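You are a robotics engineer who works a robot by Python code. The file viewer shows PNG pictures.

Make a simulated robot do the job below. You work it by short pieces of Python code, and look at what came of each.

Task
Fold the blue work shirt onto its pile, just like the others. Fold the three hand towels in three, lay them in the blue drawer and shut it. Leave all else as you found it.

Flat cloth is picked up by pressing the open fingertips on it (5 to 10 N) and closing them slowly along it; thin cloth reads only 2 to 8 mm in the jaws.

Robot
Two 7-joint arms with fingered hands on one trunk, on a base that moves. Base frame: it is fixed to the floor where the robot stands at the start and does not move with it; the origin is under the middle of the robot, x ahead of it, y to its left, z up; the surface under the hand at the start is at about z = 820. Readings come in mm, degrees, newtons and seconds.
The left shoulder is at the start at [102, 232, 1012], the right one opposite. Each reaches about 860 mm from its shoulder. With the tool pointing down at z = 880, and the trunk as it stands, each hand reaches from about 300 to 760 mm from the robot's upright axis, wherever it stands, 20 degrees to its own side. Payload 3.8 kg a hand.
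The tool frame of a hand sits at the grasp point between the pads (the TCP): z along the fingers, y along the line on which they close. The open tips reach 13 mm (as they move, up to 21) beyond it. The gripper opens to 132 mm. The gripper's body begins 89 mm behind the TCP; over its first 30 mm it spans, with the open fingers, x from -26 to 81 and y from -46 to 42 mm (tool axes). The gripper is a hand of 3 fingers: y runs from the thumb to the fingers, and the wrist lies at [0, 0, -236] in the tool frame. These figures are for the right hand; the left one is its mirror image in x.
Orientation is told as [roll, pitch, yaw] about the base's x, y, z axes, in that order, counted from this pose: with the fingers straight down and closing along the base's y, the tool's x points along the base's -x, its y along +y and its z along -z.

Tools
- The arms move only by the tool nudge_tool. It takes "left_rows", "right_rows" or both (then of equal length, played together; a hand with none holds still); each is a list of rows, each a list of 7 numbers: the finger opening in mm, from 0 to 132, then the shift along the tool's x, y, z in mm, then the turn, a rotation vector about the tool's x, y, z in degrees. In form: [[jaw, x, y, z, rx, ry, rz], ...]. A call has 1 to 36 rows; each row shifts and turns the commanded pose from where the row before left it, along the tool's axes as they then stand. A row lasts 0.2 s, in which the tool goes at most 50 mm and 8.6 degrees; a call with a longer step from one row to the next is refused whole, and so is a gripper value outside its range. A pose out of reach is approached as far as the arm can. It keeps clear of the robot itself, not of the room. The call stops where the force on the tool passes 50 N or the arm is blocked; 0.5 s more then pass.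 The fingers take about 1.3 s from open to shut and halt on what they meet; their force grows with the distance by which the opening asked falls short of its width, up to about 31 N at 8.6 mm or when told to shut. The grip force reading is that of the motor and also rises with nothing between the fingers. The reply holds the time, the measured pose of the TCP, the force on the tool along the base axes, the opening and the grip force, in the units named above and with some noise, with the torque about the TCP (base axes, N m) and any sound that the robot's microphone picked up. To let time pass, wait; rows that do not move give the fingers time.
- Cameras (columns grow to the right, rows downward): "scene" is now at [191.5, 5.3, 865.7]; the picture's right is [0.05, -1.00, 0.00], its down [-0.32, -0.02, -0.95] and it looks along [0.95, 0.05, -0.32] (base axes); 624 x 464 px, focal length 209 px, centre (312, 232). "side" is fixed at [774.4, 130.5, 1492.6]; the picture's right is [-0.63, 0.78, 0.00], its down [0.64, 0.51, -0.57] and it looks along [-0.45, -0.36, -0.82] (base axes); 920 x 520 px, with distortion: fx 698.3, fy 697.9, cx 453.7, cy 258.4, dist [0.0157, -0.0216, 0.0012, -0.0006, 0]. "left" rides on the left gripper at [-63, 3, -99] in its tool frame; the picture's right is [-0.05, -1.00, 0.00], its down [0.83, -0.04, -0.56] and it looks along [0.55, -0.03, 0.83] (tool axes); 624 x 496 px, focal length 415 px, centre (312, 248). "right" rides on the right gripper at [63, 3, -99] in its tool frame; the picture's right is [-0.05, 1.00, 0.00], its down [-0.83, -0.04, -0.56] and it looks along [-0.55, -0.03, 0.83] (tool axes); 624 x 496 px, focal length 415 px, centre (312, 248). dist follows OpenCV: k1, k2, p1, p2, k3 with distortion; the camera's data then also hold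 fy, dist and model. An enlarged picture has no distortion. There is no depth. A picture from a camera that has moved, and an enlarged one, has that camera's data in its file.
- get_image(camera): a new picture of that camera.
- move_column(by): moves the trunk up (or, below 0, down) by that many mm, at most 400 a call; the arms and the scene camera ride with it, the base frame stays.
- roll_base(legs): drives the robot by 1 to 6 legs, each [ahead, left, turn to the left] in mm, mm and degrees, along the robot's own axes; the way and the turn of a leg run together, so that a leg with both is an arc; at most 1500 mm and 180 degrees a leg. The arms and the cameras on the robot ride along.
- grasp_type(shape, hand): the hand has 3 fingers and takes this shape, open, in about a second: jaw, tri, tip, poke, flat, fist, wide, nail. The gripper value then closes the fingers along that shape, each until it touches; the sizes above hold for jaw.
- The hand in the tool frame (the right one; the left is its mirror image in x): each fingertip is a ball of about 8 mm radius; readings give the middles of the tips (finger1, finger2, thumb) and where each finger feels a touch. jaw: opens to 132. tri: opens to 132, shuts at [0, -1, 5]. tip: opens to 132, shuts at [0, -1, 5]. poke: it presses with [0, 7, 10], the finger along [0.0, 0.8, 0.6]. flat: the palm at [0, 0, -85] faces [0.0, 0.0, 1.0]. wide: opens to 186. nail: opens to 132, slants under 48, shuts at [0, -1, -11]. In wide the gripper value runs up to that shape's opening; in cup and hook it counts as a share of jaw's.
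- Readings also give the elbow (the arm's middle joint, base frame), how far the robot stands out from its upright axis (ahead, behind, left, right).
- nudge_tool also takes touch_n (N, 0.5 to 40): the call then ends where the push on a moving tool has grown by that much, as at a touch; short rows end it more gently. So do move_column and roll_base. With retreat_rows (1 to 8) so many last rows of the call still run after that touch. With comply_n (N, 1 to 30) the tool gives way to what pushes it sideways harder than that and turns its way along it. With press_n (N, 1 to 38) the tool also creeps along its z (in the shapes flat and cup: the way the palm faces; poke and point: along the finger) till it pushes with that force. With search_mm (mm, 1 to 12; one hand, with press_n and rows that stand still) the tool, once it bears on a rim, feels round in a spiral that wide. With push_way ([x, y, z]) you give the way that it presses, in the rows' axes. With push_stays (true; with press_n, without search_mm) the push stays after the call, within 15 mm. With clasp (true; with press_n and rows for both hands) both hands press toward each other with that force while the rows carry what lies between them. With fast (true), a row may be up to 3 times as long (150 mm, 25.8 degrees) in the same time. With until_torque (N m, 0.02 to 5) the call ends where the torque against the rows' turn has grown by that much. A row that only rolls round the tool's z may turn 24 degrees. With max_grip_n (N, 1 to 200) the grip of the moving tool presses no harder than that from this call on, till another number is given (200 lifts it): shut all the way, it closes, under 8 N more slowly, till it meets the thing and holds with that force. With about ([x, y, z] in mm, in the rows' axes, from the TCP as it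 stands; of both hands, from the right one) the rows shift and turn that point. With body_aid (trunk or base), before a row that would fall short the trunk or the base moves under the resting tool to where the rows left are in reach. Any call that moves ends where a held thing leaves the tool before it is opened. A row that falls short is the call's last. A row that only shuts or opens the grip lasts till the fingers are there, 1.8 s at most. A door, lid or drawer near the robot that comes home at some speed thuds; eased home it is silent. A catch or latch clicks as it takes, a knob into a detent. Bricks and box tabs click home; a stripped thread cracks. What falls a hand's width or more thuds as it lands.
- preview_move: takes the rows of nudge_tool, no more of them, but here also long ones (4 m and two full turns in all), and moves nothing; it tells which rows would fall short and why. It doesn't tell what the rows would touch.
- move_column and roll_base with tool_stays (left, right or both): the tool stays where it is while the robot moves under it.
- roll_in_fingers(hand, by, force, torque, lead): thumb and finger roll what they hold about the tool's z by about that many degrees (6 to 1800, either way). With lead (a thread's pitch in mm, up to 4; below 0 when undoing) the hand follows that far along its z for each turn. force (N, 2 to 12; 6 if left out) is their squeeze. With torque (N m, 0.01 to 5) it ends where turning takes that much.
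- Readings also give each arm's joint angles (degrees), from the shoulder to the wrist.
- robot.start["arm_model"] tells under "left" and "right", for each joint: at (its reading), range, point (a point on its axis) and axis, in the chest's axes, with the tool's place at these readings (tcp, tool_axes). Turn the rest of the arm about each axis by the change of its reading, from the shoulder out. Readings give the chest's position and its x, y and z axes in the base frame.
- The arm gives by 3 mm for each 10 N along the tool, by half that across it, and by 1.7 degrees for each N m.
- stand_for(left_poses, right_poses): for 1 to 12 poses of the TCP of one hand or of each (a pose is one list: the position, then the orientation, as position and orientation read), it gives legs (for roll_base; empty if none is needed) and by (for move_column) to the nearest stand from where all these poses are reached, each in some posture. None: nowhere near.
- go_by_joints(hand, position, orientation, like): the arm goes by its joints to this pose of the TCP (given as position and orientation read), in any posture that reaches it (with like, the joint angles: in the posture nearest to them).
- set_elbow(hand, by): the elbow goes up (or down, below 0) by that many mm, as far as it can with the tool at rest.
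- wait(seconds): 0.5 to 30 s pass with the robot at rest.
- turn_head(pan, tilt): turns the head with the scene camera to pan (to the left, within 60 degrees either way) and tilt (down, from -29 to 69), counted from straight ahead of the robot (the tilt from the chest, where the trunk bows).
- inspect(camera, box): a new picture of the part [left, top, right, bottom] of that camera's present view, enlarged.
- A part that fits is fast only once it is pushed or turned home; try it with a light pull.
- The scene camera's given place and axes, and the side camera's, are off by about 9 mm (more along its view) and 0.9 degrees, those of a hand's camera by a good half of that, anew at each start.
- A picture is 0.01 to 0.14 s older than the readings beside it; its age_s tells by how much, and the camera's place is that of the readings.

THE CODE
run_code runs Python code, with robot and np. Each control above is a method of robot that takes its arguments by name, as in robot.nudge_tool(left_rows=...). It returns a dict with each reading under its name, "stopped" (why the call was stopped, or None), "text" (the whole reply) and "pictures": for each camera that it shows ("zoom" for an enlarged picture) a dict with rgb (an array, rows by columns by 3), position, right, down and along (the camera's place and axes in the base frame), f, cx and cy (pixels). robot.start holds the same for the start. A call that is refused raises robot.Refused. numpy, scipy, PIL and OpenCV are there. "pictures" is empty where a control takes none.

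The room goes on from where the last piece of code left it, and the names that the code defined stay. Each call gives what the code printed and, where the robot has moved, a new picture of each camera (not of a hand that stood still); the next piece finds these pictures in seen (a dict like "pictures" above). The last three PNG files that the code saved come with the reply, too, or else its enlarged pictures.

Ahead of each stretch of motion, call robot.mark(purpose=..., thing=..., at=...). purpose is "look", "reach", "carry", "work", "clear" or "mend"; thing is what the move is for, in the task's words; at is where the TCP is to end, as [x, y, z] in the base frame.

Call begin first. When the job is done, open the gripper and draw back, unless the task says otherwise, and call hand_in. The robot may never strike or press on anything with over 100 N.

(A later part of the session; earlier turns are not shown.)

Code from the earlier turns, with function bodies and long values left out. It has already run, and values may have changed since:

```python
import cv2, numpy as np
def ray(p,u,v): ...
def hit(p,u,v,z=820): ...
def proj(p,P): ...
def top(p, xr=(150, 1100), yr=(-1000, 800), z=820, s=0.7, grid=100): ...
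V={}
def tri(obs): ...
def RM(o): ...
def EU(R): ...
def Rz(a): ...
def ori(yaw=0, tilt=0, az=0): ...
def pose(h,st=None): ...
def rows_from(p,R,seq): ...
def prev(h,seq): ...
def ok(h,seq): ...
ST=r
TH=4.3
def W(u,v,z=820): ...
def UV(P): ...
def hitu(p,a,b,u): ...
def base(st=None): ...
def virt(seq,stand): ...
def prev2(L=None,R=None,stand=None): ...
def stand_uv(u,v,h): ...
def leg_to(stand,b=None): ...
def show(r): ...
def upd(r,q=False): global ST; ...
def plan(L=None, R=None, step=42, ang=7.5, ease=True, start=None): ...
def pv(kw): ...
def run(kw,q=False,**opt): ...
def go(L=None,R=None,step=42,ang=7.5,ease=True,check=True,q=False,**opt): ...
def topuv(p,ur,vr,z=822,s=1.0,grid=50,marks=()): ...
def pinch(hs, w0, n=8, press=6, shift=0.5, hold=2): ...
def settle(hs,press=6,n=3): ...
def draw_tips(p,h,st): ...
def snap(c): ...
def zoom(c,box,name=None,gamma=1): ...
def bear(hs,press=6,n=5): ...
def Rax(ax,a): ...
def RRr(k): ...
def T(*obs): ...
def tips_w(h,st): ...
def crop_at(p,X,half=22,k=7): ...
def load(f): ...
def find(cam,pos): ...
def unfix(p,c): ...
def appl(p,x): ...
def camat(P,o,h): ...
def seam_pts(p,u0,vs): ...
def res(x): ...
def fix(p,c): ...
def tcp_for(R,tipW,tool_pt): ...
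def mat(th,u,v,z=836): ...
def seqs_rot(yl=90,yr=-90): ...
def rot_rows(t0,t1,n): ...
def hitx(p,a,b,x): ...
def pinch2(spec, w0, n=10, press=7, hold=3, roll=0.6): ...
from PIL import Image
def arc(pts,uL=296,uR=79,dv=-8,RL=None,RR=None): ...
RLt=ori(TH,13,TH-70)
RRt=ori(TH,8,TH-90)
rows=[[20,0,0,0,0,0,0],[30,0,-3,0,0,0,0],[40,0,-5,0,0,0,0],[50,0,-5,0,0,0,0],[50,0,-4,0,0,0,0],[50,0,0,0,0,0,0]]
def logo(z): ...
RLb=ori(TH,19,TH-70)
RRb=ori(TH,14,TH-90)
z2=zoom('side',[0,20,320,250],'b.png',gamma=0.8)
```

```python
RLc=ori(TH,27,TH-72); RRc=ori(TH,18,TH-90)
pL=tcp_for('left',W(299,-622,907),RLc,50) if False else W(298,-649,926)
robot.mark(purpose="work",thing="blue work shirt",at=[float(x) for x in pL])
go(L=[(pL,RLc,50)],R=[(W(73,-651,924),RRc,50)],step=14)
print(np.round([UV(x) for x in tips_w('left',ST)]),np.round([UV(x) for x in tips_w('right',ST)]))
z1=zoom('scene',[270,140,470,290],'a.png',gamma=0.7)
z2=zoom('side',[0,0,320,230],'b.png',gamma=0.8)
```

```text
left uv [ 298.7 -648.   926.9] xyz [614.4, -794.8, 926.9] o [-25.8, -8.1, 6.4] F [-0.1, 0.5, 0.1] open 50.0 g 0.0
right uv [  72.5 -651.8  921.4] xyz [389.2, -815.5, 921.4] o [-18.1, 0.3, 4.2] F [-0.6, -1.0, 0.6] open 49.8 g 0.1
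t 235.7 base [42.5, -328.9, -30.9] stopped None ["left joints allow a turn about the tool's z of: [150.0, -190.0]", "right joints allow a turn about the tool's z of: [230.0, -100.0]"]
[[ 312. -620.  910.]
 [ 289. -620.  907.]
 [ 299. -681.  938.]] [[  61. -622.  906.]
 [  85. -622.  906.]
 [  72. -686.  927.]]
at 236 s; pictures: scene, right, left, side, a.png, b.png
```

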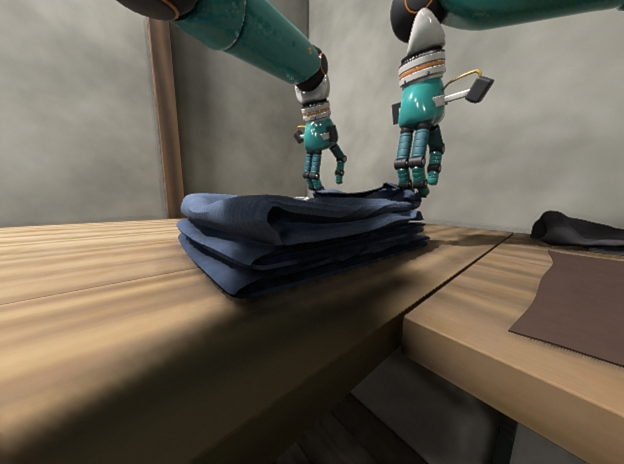

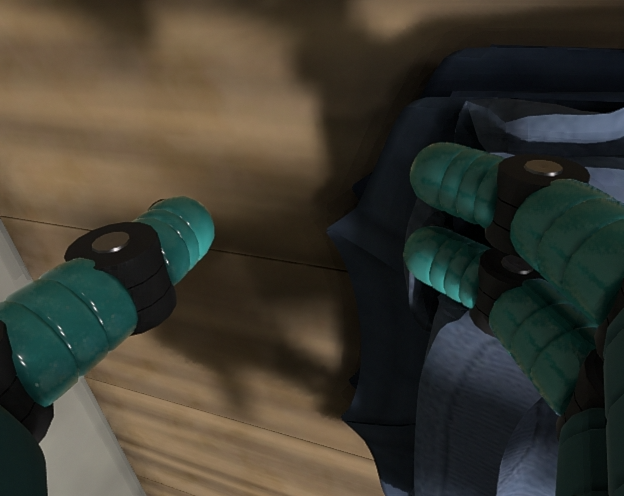

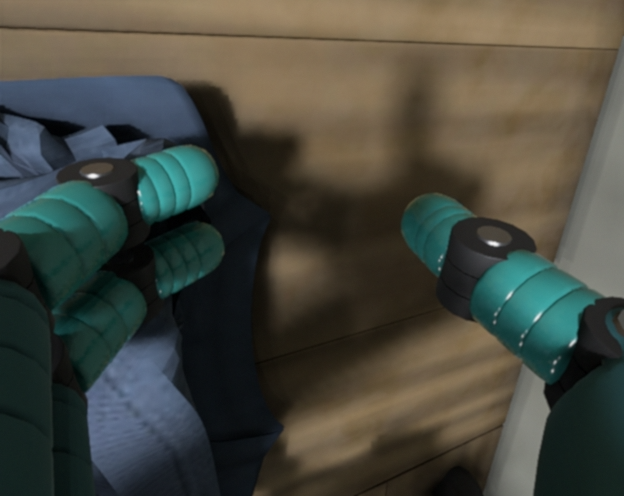

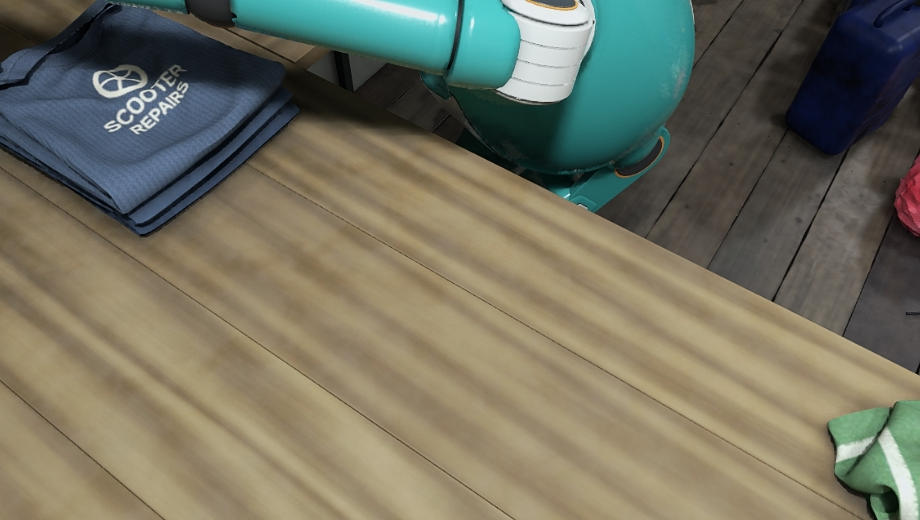

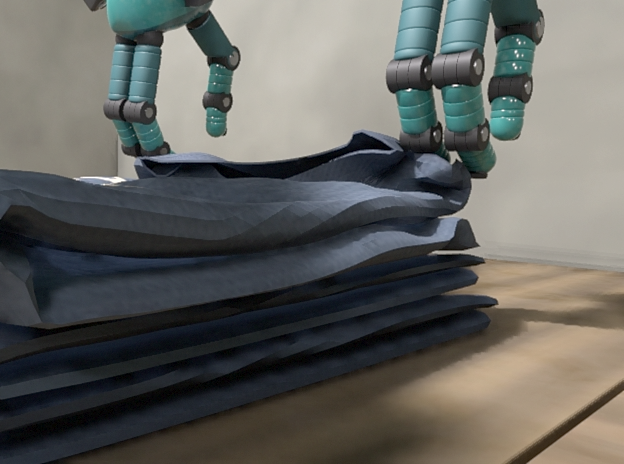

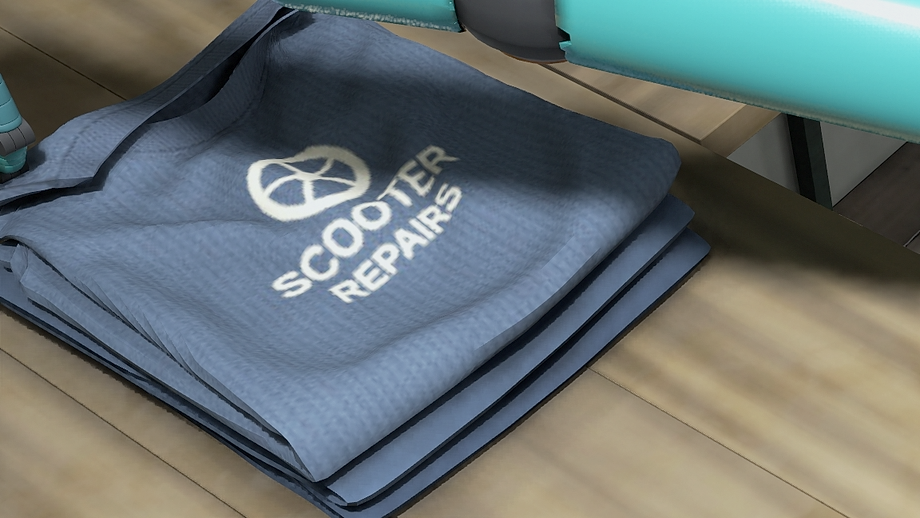

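```python
RLd=ori(TH,24,TH-76); RRd=ori(TH,22,TH-90)
robot.mark(purpose="reach",thing="blue work shirt",at=[float(x) for x in W(262,-570,960)])
go(L=[(W(298,-652,950),RLc,50),(W(285,-625,968),RLc,50),(W(262,-565,962),RLd,50)],R=[(W(73,-660,945),RRc,50),(W(88,-630,968),RRc,50),(W(116,-565,962),RRd,50)],step=28)
print(np.round([UV(x) for x in tips_w('left',ST)]),np.round([UV(x) for x in tips_w('right',ST)]))
z1=zoom('scene',[270,140,470,290],'a.png',gamma=0.7)
z2=zoom('side',[0,0,320,230],'b.png',gamma=0.8)
```

```text
NOT MOVED: left hand would fall short: row 1 (row 1: the arm is stretched; short by 15.0 mm and 0.0 degrees; another posture of the arm reaches the last pose; with body_aid the robot looks for a place from which the rows are in reach)
Traceback (most recent call last):
  File "code109", line 4, in <module>
    go(L=[(W(298,-652,950),RLc,50),(W(285,-625,968),RLc,50),(W(262,-565,962),RLd,50)],R=[(W(73,-660,945),RRc,50),(W(88,-630,968),RRc,50),(W(116,-565,962),RRd,50)],step=28)
    ~~^^^^^^^^^^^^^^^^^^^^^^^^^^^^^^^^^^^^^^^^^^^^^^^^^^^^^^^^^^^^^^^^^^^^^^^^^^^^^^^^^^^^^^^^^^^^^^^^^^^^^^^^^^^^^^^^^^^^^^^^^^^^^^^^^^^^^^^^^^^^^^^^^^^^^^^^^^^^^^^^^^^^^
  File "code15", line 63, in go
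    if not t.startswith('every'): print('NOT MOVED:',t); raise RuntimeError('reach')
                                                         ^^^^^^^^^^^^^^^^^^^^^^^^^^^
RuntimeError: reach
at 236 s; pictures: scene, side
```

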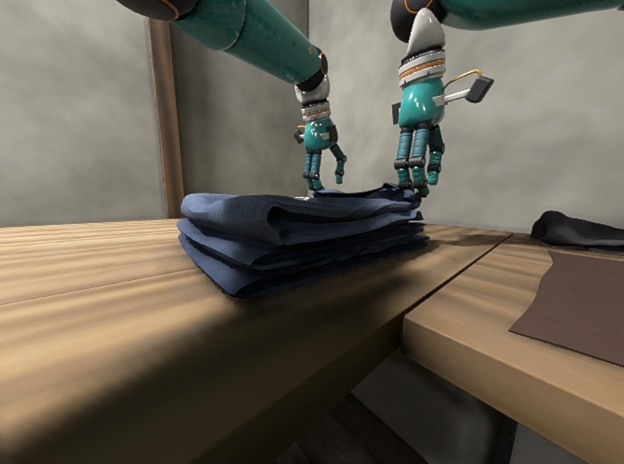

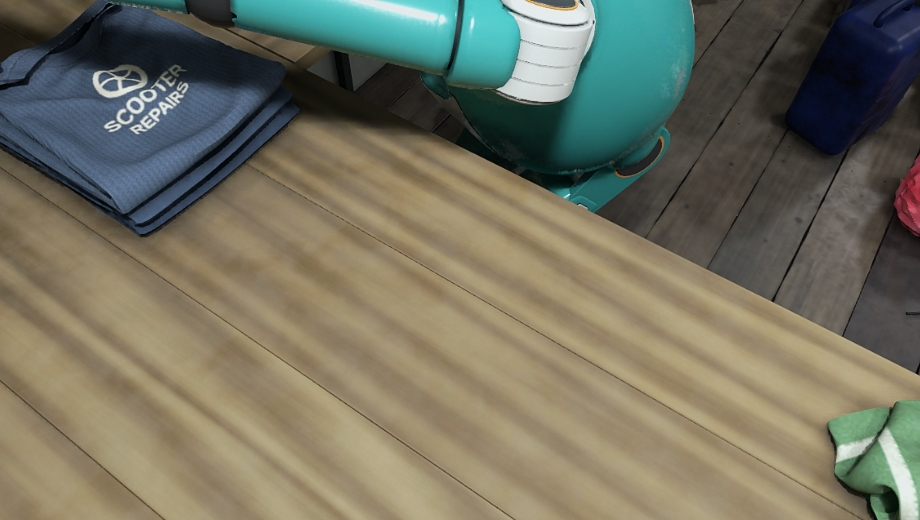

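```python
RLe=ori(TH,31,TH-72)
go(L=[(W(294,-646,950),RLe,50),(W(283,-618,968),RLc,50),(W(262,-565,962),RLd,50)],R=[(W(73,-658,945),RRc,50),(W(88,-628,968),RRc,50),(W(116,-565,962),RRd,50)],step=28)
print(np.round([UV(x) for x in tips_w('left',ST)]),np.round([UV(x) for x in tips_w('right',ST)]))
z1=zoom('scene',[270,140,470,290],'a.png',gamma=0.7)
z2=zoom('side',[0,0,320,230],'b.png',gamma=0.8)
```

```text
left uv [ 262.1 -566.   961.2] xyz [571.8, -715.8, 961.2] o [-23.4, -5.6, 5.6] F [-0.7, -0.7, 0.6] open 50.0 g 0.2
right uv [ 115.5 -564.6  964.4] xyz [425.5, -725.4, 964.4] o [-22.3, -0.3, 4.3] F [0.1, 0.7, 0.2] open 49.8 g 0.1
t 237.5 base [42.5, -329.0, -30.9] stopped None ["left joints allow a turn about the tool's z of: [170.0, -170.0]", "right joints allow a turn about the tool's z of: [230.0, -110.0]"]
[[ 275. -537.  945.]
 [ 252. -538.  943.]
 [ 262. -599.  971.]] [[ 104. -536.  947.]
 [ 128. -536.  947.]
 [ 115. -598.  973.]]
at 237 s; pictures: scene, right, left, side, a.png, b.png
```

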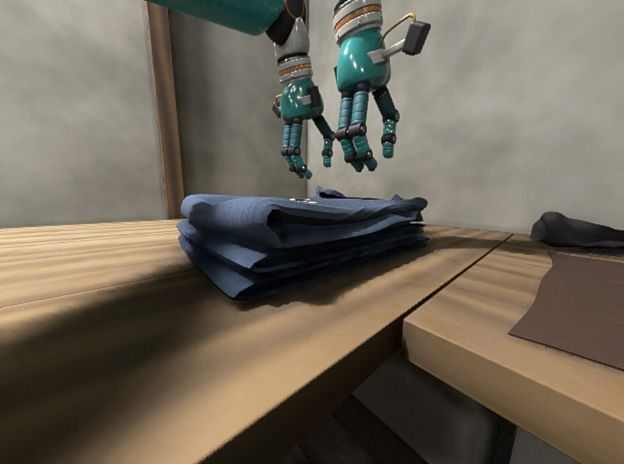

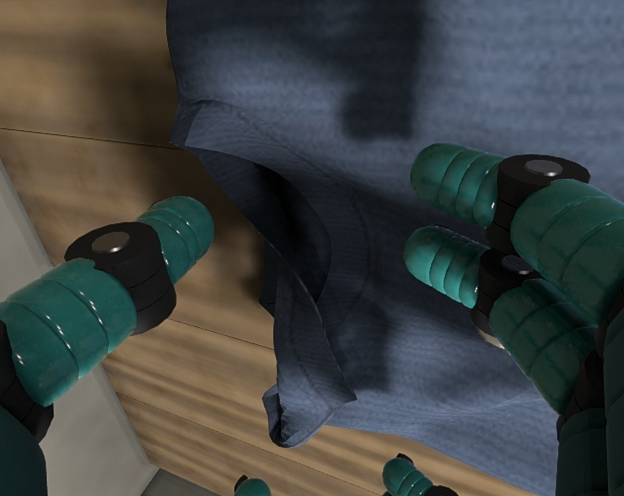

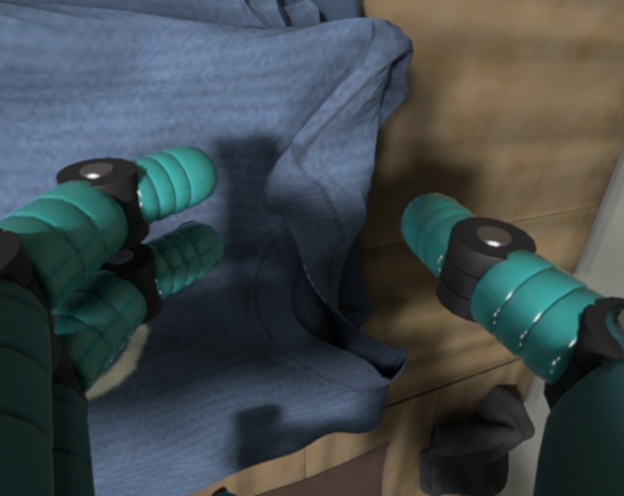

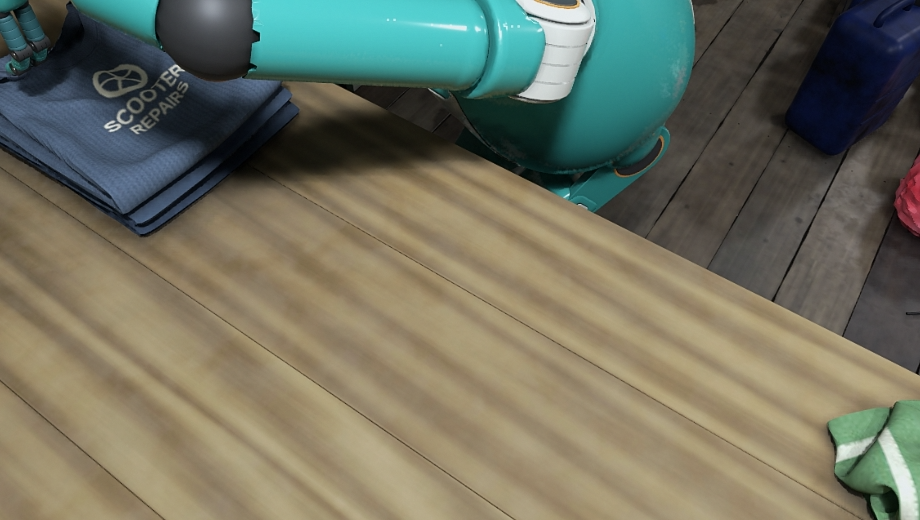

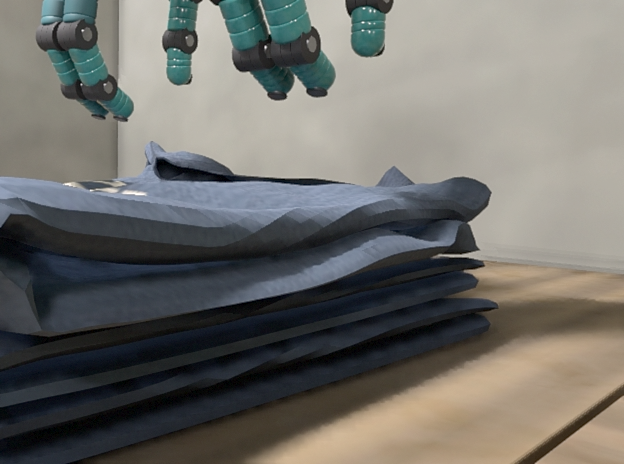

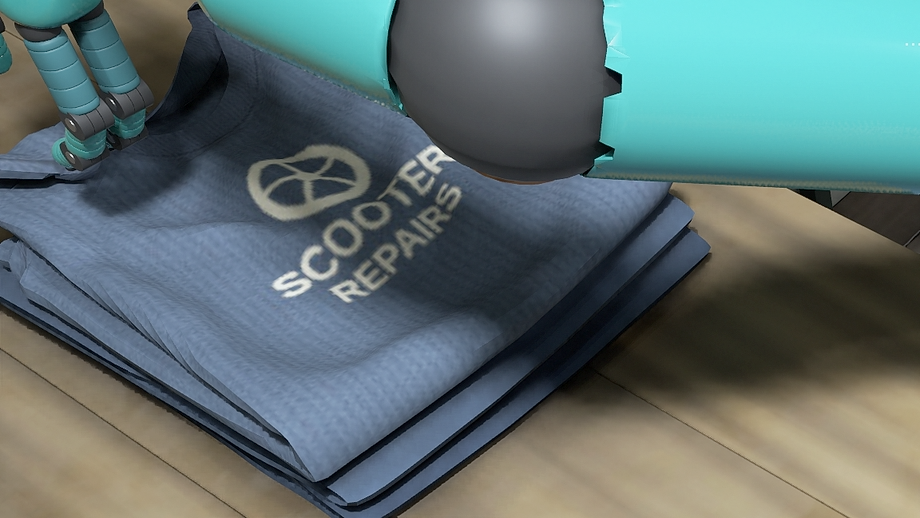

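```python
pl=snap('left'); pr=snap('right')
zl=zoom('left',[200,0,460,260],'a.png',gamma=0.7); zr=zoom('right',[220,270,420,470],'b.png',gamma=0.7)
print(T((pl,267,203),(pr,355,399)))
print(T((pl,403,350),(pr,172,143)))
print(T((pl,410,45),(pr,272,440)))
```

```text
(array([ 249.5, -569.5,  913. ]), array([0.8, 0.8]))
(array([ 125.6, -667.6,  891.6]), array([0.8, 0.8]))
(array([ 304.6, -620.9,  921.2]), array([0.3, 0.3]))
at 237 s; pictures: a.png, b.png
```

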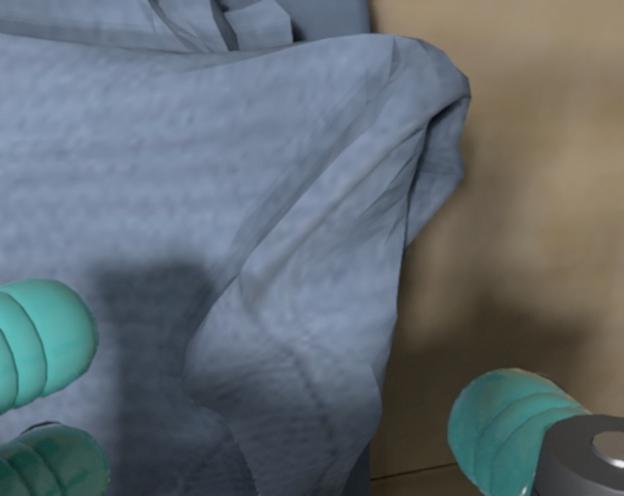

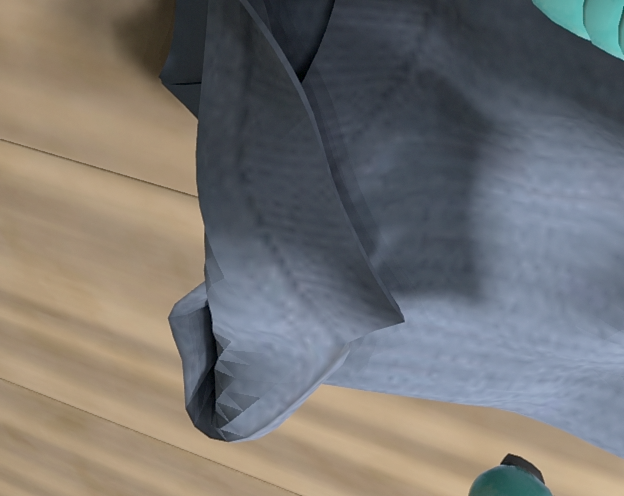

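```python
RLf=ori(TH,28,TH-80); RLg=ori(TH,35,TH-76)
robot.mark(purpose="work",thing="blue work shirt",at=[float(x) for x in W(254,-676,940)])
go(L=[(W(254,-566,940),RLd,50),(W(253,-578,925),RLd,50),(W(253,-604,926),RLf,50),(W(254,-635,939),RLf,50),(W(254,-676,942),RLg,50)],step=13)
print(np.round([UV(x) for x in tips_w('left',ST)]))
z1=zoom('scene',[270,140,470,290],'a.png',gamma=0.7)
z2=zoom('right',[150,200,520,496],'b.png',gamma=0.7)
```

```text
left uv [ 254.6 -675.   942.2] xyz [572.5, -825.0, 942.2] o [-34.2, -7.7, 6.3] F [0.1, 0.2, 0.2] open 50.0 g 0.0
right uv [ 115.7 -564.8  964.4] xyz [425.7, -725.5, 964.4] o [-22.1, -0.2, 4.4] F [0.1, -0.2, -0.3] open 49.8 g 0.0
t 240.2 base [42.5, -328.9, -30.9] stopped None ["left joints allow a turn about the tool's z of: [170.0, -170.0]"]
[[ 269. -650.  921.]
 [ 246. -650.  918.]
 [ 254. -706.  958.]]
at 240 s; pictures: scene, left, side, a.png, b.png
```

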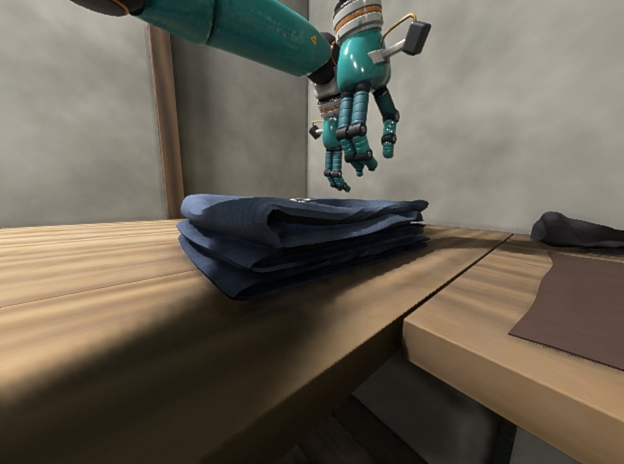

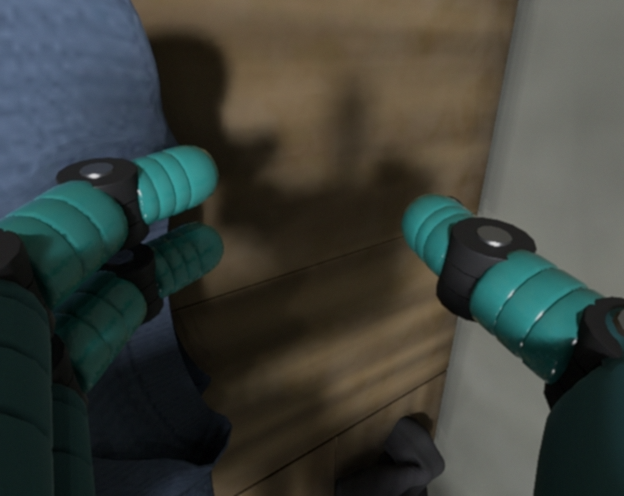

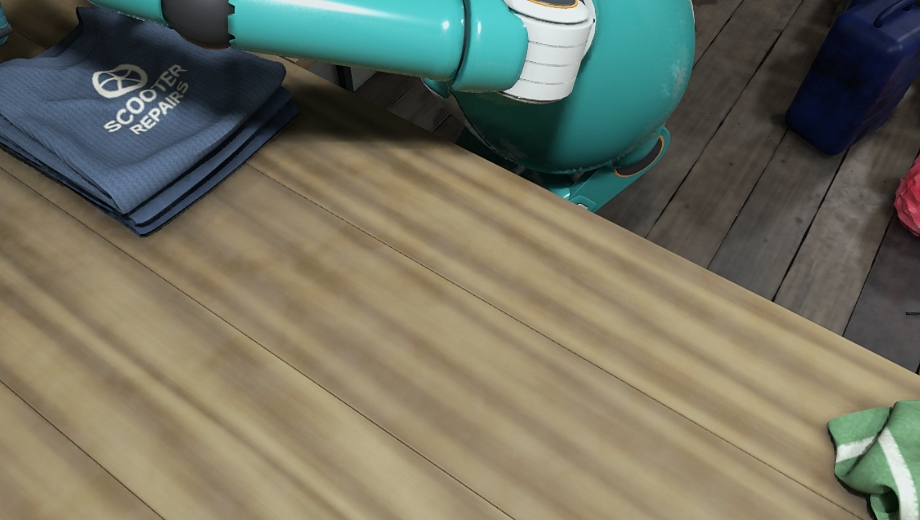

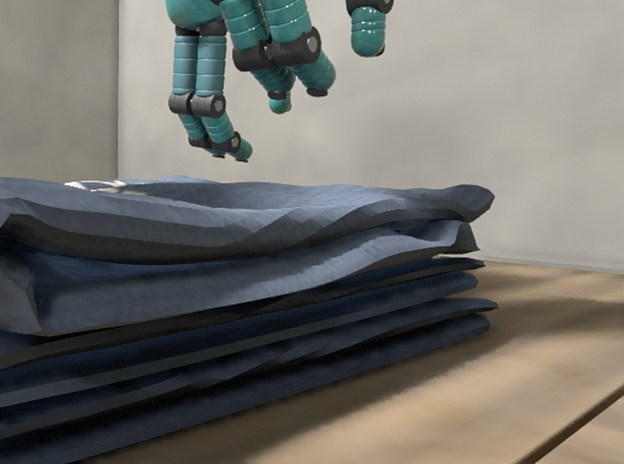

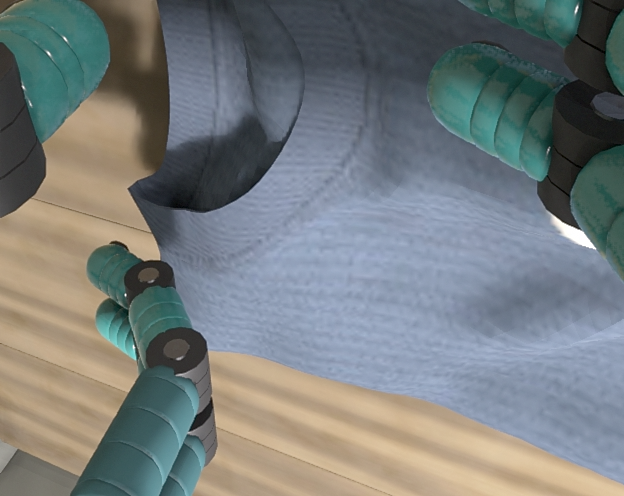

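```python
robot.mark(purpose="clear",thing="blue work shirt",at=[float(x) for x in pose('left')[0]+np.array([0,0,170])])
upd(robot.move_column(by=170))
Sa=snap('scene'); Image.fromarray(Sa['rgb']).save('a.png')
robot.mark(purpose="look",thing="hand towels",at=[float(x) for x in pose('right')[0]])
upd(robot.turn_head(pan=-58,tilt=22),q=True)
Sb=snap('scene'); print(Sb['position'],Sb['along'])
top(Sb,(-900,700),(-1400,-300),z=822,s=0.7,grid=100).save('b.png')
```

```text
left uv [ 213.1 -647.1 1289.5] xyz [529.0, -800.3, 1289.5] o [-44.1, -19.6, 9.0] F [1.0, 0.2, -1.0] open 50.2 g 0.0
right uv [  82.4 -541.  1247.1] xyz [390.7, -704.3, 1247.1] o [-29.5, -10.5, 5.0] F [0.2, -0.2, 0.0] open 49.8 g 0.0
t 242.9 base [42.6, -329.0, -30.9] stopped None ['the left hand was carried 50.0 mm aside', 'the right hand was carried 41.0 mm aside']
[ 144.90607895 -488.43006238 1086.50945929] [ 0.12487366 -0.91493619 -0.38380436]
at 244 s; pictures: scene, right, left, side, a.png, b.png
```

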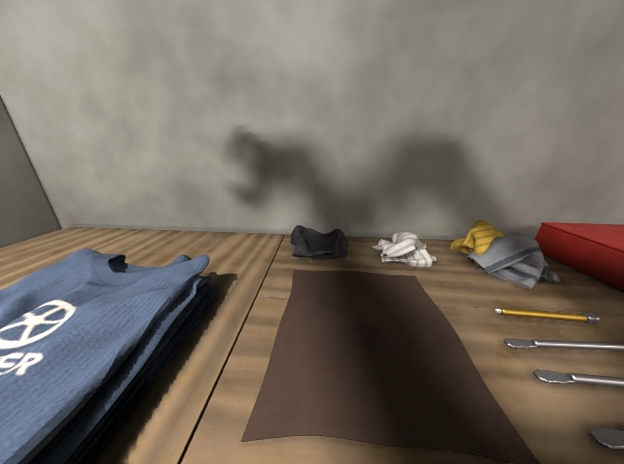

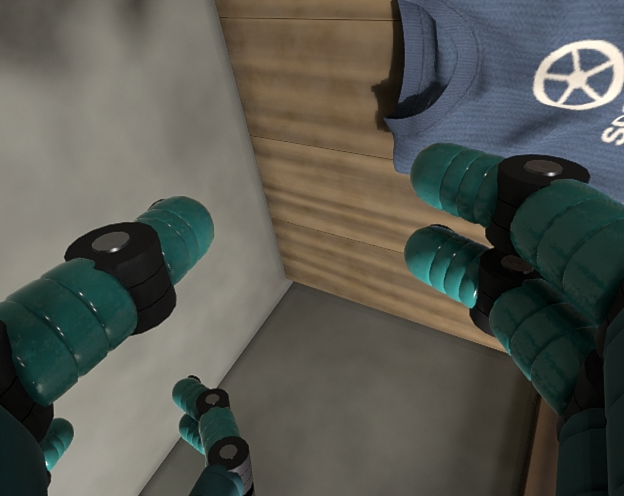

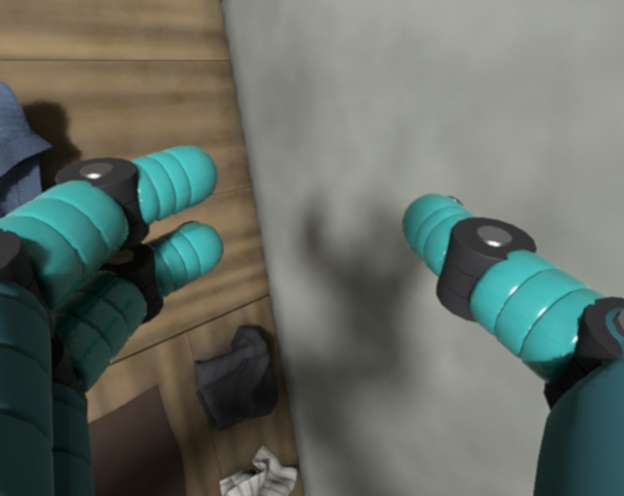

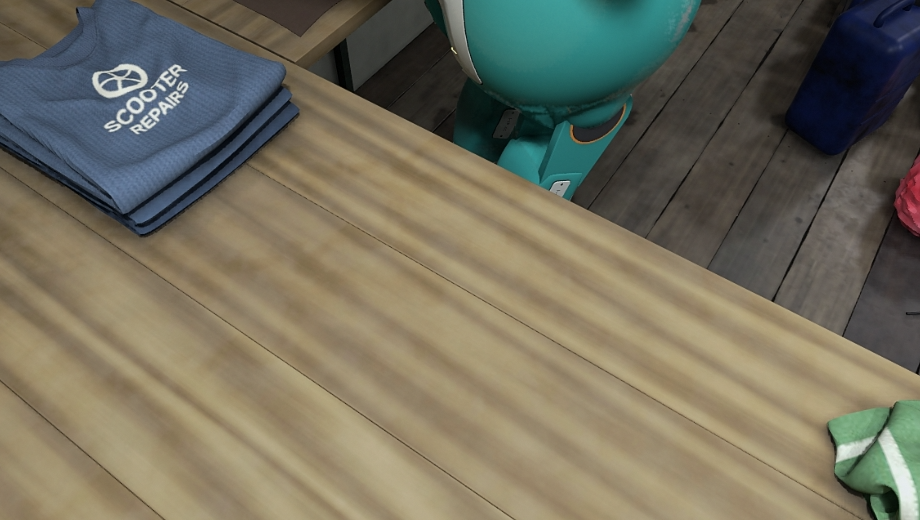

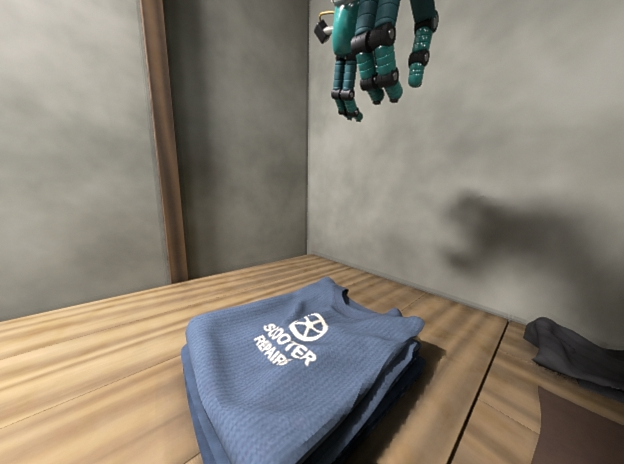

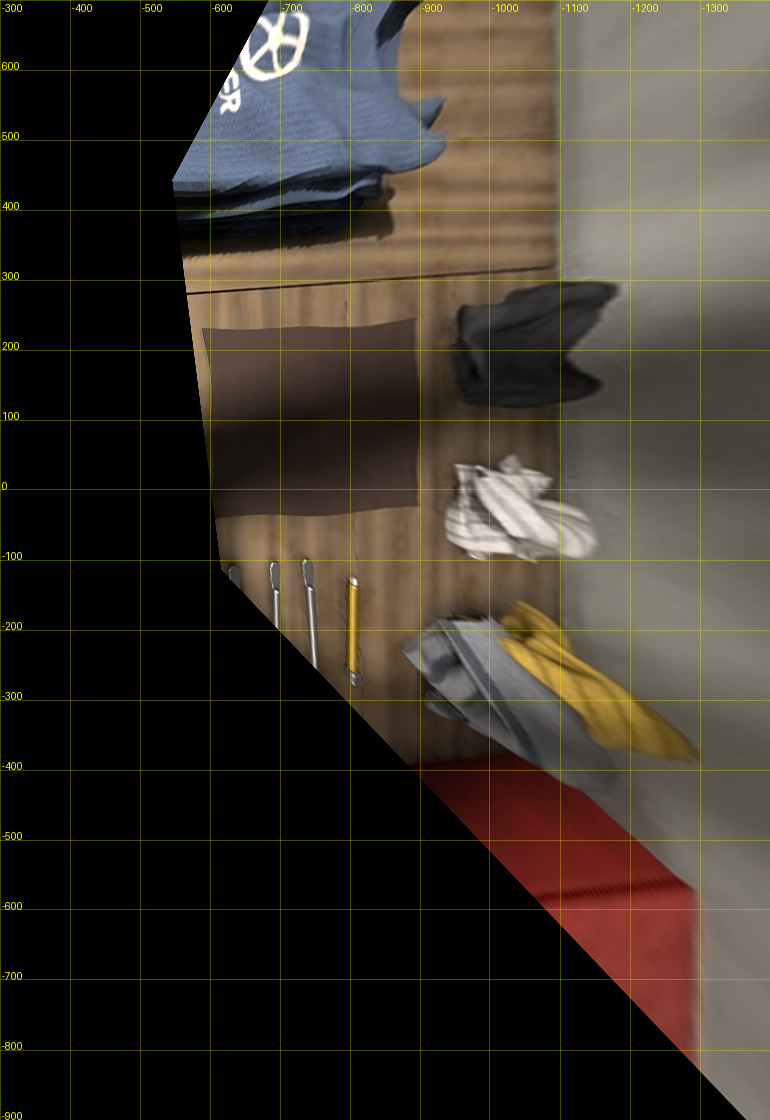

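```python
print({k:(type(v), list(v.keys())[:6]) for k,v in V.items()})
Image.fromarray(V['L']['rgb']).resize((1248,928),Image.LANCZOS).save('a.png')
Image.fromarray(V['up']['rgb']).resize((1248,928),Image.LANCZOS).save('b.png')
zoom('scene',[270,200,624,330],'c.png',gamma=0.8)
```

```text
{'up': (<class 'dict'>, ['scene', 'right', 'left', 'side']), 'L': (<class 'dict'>, ['position', 'right', 'down', 'along', 'f', 'cx']), 'R': (<class 'dict'>, ['position', 'right', 'down', 'along', 'f', 'cx']), 'pileZ': (<class 'dict'>, ['position', 'right', 'down', 'along', 'f', 'cx']), 'pileS': (<class 'dict'>, ['position', 'right', 'down', 'along', 'f', 'cx']), 'bodyL': (<class 'dict'>, ['position', 'right', 'down', 'along', 'f', 'cx']), 'bodyS': (<class 'dict'>, ['position', 'right', 'down', 'along', 'f', 'cx']), 'down': (<class 'dict'>, ['position', 'right', 'down', 'along', 'f', 'cx']), 'slv0': (<class 'dict'>, ['position', 'right', 'down', 'along', 'f', 'cx']), 'slv1': (<class 'dict'>, ['position', 'right', 'down', 'along', 'f', 'cx']), 'slvZ': (<class 'dict'>, ['position', 'right', 'down', 'along', 'f', 'cx']), 'm_l': (<class 'dict'>, ['position', 'right', 'down', 'along', 'f', 'cx']), 'm_r': (<class 'dict'>, ['position', 'right', 'down', 'along', 'f', 'cx']), 'm_s': (<class 'dict'>, ['position', 'right', 'down', 'along', 'f', 'cx']), 'm_c': (<class 'dict'>, ['position', 'right', 'down', 'along', 'f', 'cx'])}
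Traceback (most recent call last):
  File "code114", line 4, in <module>
    Image.fromarray(V['up']['rgb']).resize((1248,928),Image.LANCZOS).save('b.png')
                    ~~~~~~~^^^^^^^
KeyError: 'rgb'
at 244 s; pictures: a.png
```

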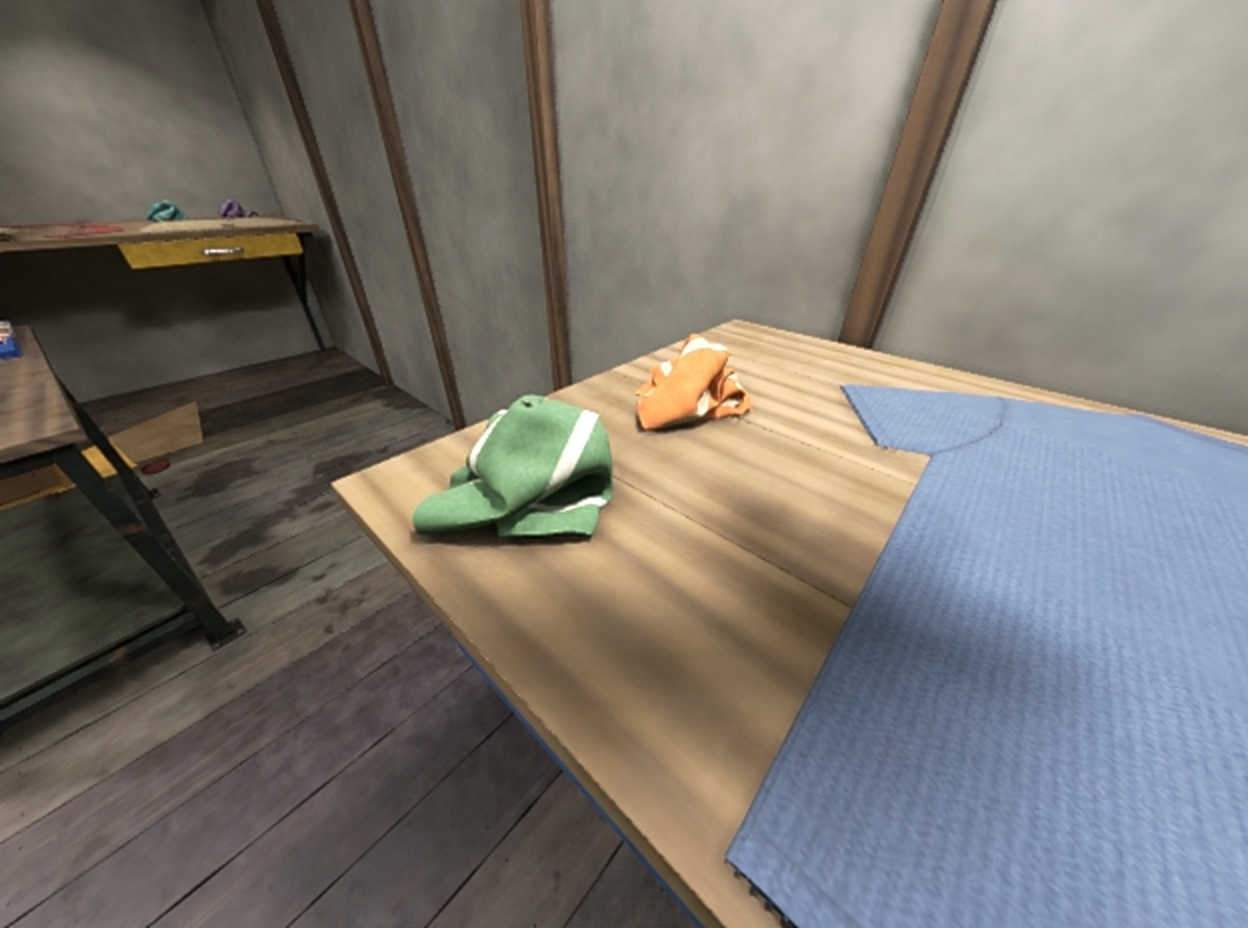

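```python
zoom('scene',[280,205,450,285],'a.png',gamma=0.8)
zoom('scene',[430,200,580,300],'b.png',gamma=0.8)
zoom('scene',[230,255,560,464],'c.png',gamma=0.7)
```

```text
at 244 s; pictures: a.png, b.png, c.png
```

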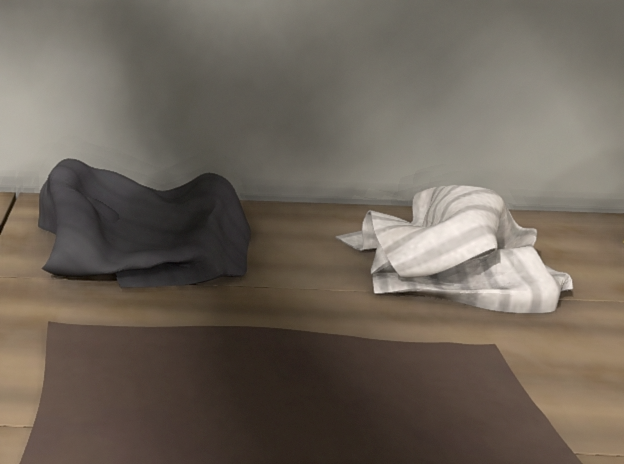

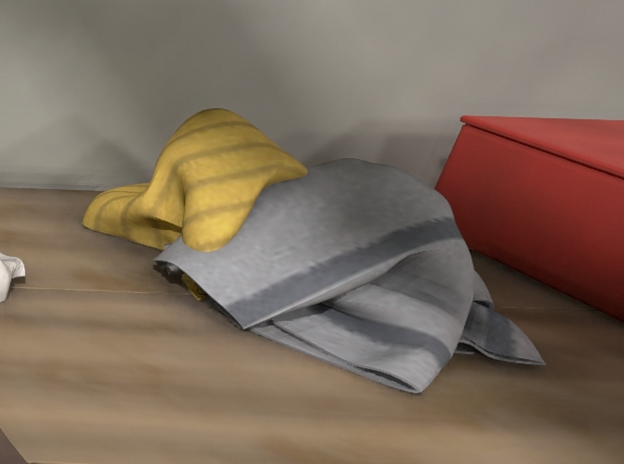

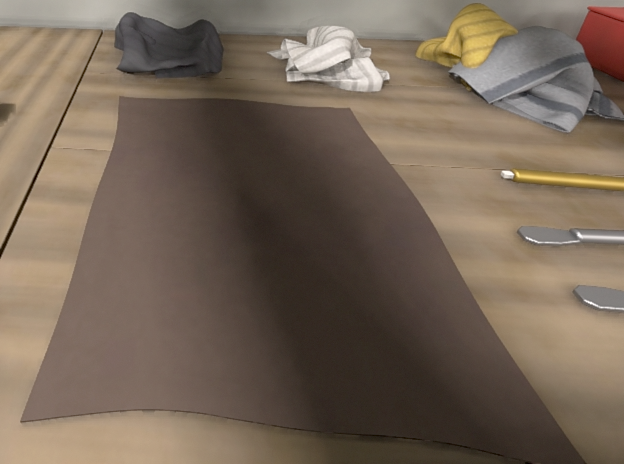

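```python
V['sideT']=Sb
V['grey']=zoom('scene',[430,200,580,300],'x.png')
robot.mark(purpose="look",thing="hand towels",at=[float(x) for x in pose('right')[0]])
upd(robot.turn_head(pan=60,tilt=10),q=True)
Sc=snap('scene'); V['L2']=Sc; print(Sc['position'],Sc['along'])
Image.fromarray(Sc['rgb']).resize((1248,928),Image.LANCZOS).save('a.png')
```

```text
[ 237.54737381 -358.86884839 1108.79747098] [ 0.94907784  0.25637668 -0.18319166]
at 247 s; pictures: scene, side, x.png, a.png
```

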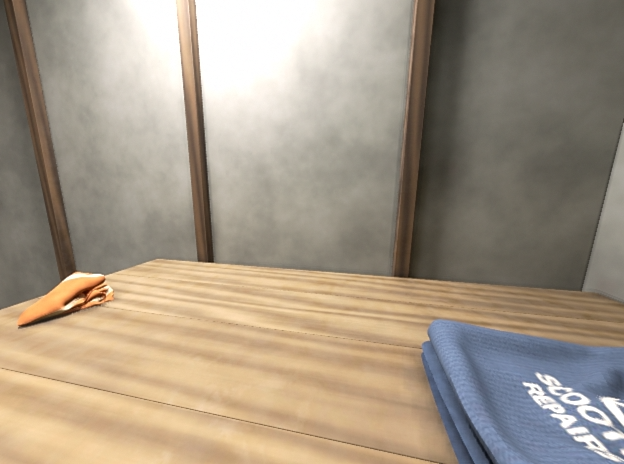

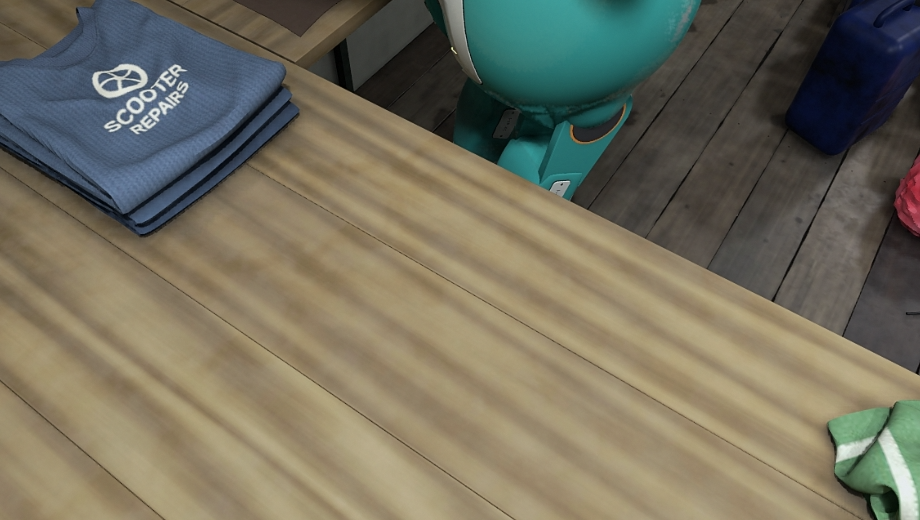

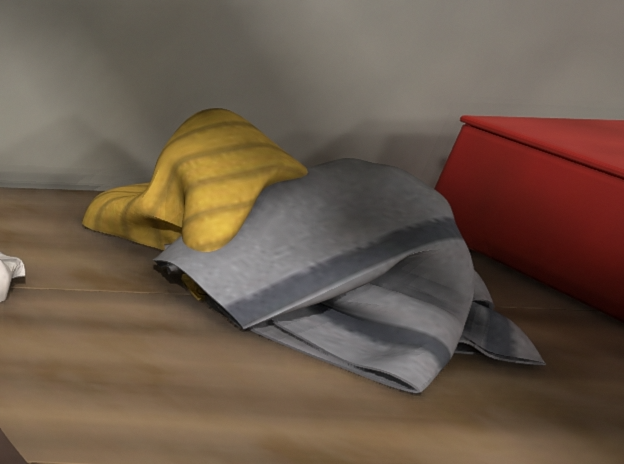

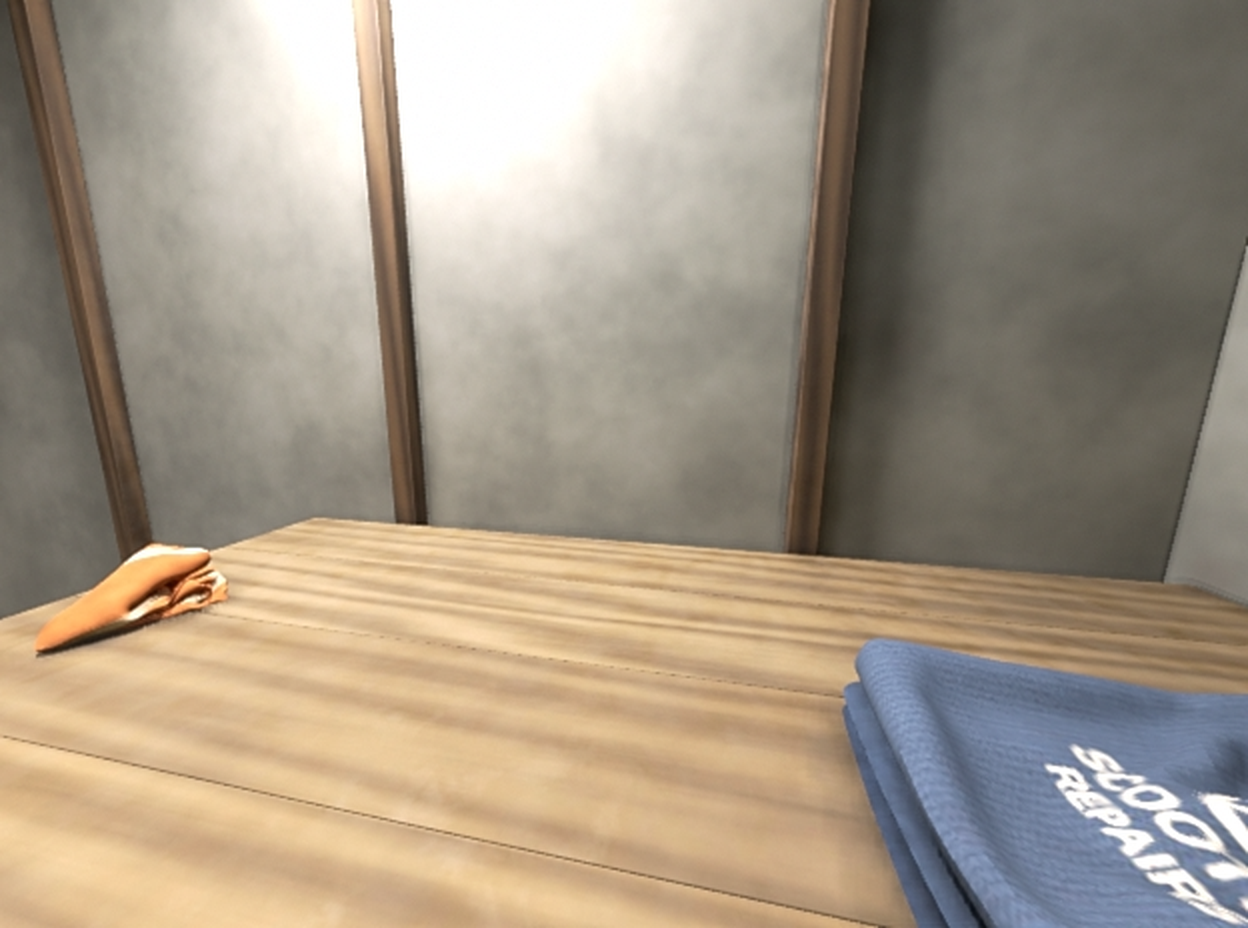

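```python
p=snap('side')
for n,(x,y) in dict(can1=(832,154),can2=(786,125),can3=(880,120),bag=(900,215),bag2=(919,236),leg=(350,90),case=(385,68)).items(): print(n,np.round(hit(p,x,y,0)))
print({k:v for k,v in ST.items() if k in ('base','stands_out','chest_position','chest_axes','column','head')}, [k for k in ST.keys()])
print(ST['text'][-900:])
Image.fromarray(V['up']['scene']['rgb']).resize((1248,928),Image.LANCZOS).save('b.png')
Image.fromarray(V['down']['rgb']).resize((1248,928),Image.LANCZOS).save('c.png')
```

```text
can1 [-1024.   117.     0.]
can2 [-1054.   -37.     0.]
can3 [-1253.   178.     0.]
bag [-918.  348.    0.]
bag2 [-877.  412.    0.]
leg [ -350. -1174.     0.]
case [ -497. -1157.     0.]
{} ['stopped', 'text', 't', 'left_position', 'left_orientation', 'left_wrist_force', 'left_ft_torque', 'left_opening', 'left_gripper_force', 'left_shape', 'left_fingertips', 'left_joint angles', 'left_elbow', 'right_position', 'right_orientation', 'right_wrist_force', 'right_ft_torque', 'right_opening', 'right_gripper_force', 'right_shape', 'right_fingertips', 'right_joint angles', 'right_elbow', 'trunk travel left (down, up)', 'robot x, y, heading', 'stands out', 'chest position', 'chest axes', 'head pan, tilt', 'pictures', "left joints allow a turn about the tool's z of", "right joints allow a turn about the tool's z of", 'left_mean force', 'right_mean force', 'left_touch', 'stopped in row 8 (left hand)', 'the left hand was carried 50.0 mm aside', 'the right hand was carried 41.0 mm aside', 'cut short']
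rce: 0.0
left_shape: jaw
left_fingertips: [[-12.0, 33.1, 4.9], [11.4, 33.4, 4.7], [-0.4, -34.3, 4.2]]
left_joint angles: [127.9, 7.4, -76.2, 18.5, -80.8, 63.8, -16.1]
left_elbow: [333.3, -389.3, 1341.2]
right_position: [387.6, -703.7, 1252.2]
right_orientation: [-29.7, -10.9, 5.1]
right_wrist_force: [-0.1, 0.6, 0.7]
right_ft_torque: [0.0, 0.02, 0.02]
right_opening: 49.8
right_gripper_force: 0.0
right_shape: jaw
right_fingertips: [[11.9, 32.7, 5.3], [-12.2, 32.9, 5.6], [0.2, -33.8, 5.0]]
right_joint angles: [119.3, 50.8, -68.3, 93.1, 87.0, -113.1, -59.6]
right_elbow: [115.2, -764.4, 1361.0]
trunk travel left (down, up): [-481.0, 1.0]
robot x, y, heading: [42.5, -328.9, -30.9]
stands out: [686.0, 280.0, 314.0, 403.0]
chest position: [26.9, -317.7, 1182.6]
chest axes: [[0.8504, -0.5106, -0.1269], [0.5148, 0.8573, 0.0], [0.1088, -0.0653, 0.9919]]
head pan, tilt: [45.8, 10.1]
cut short: leg 1
at 247 s; pictures: b.png, c.png
```

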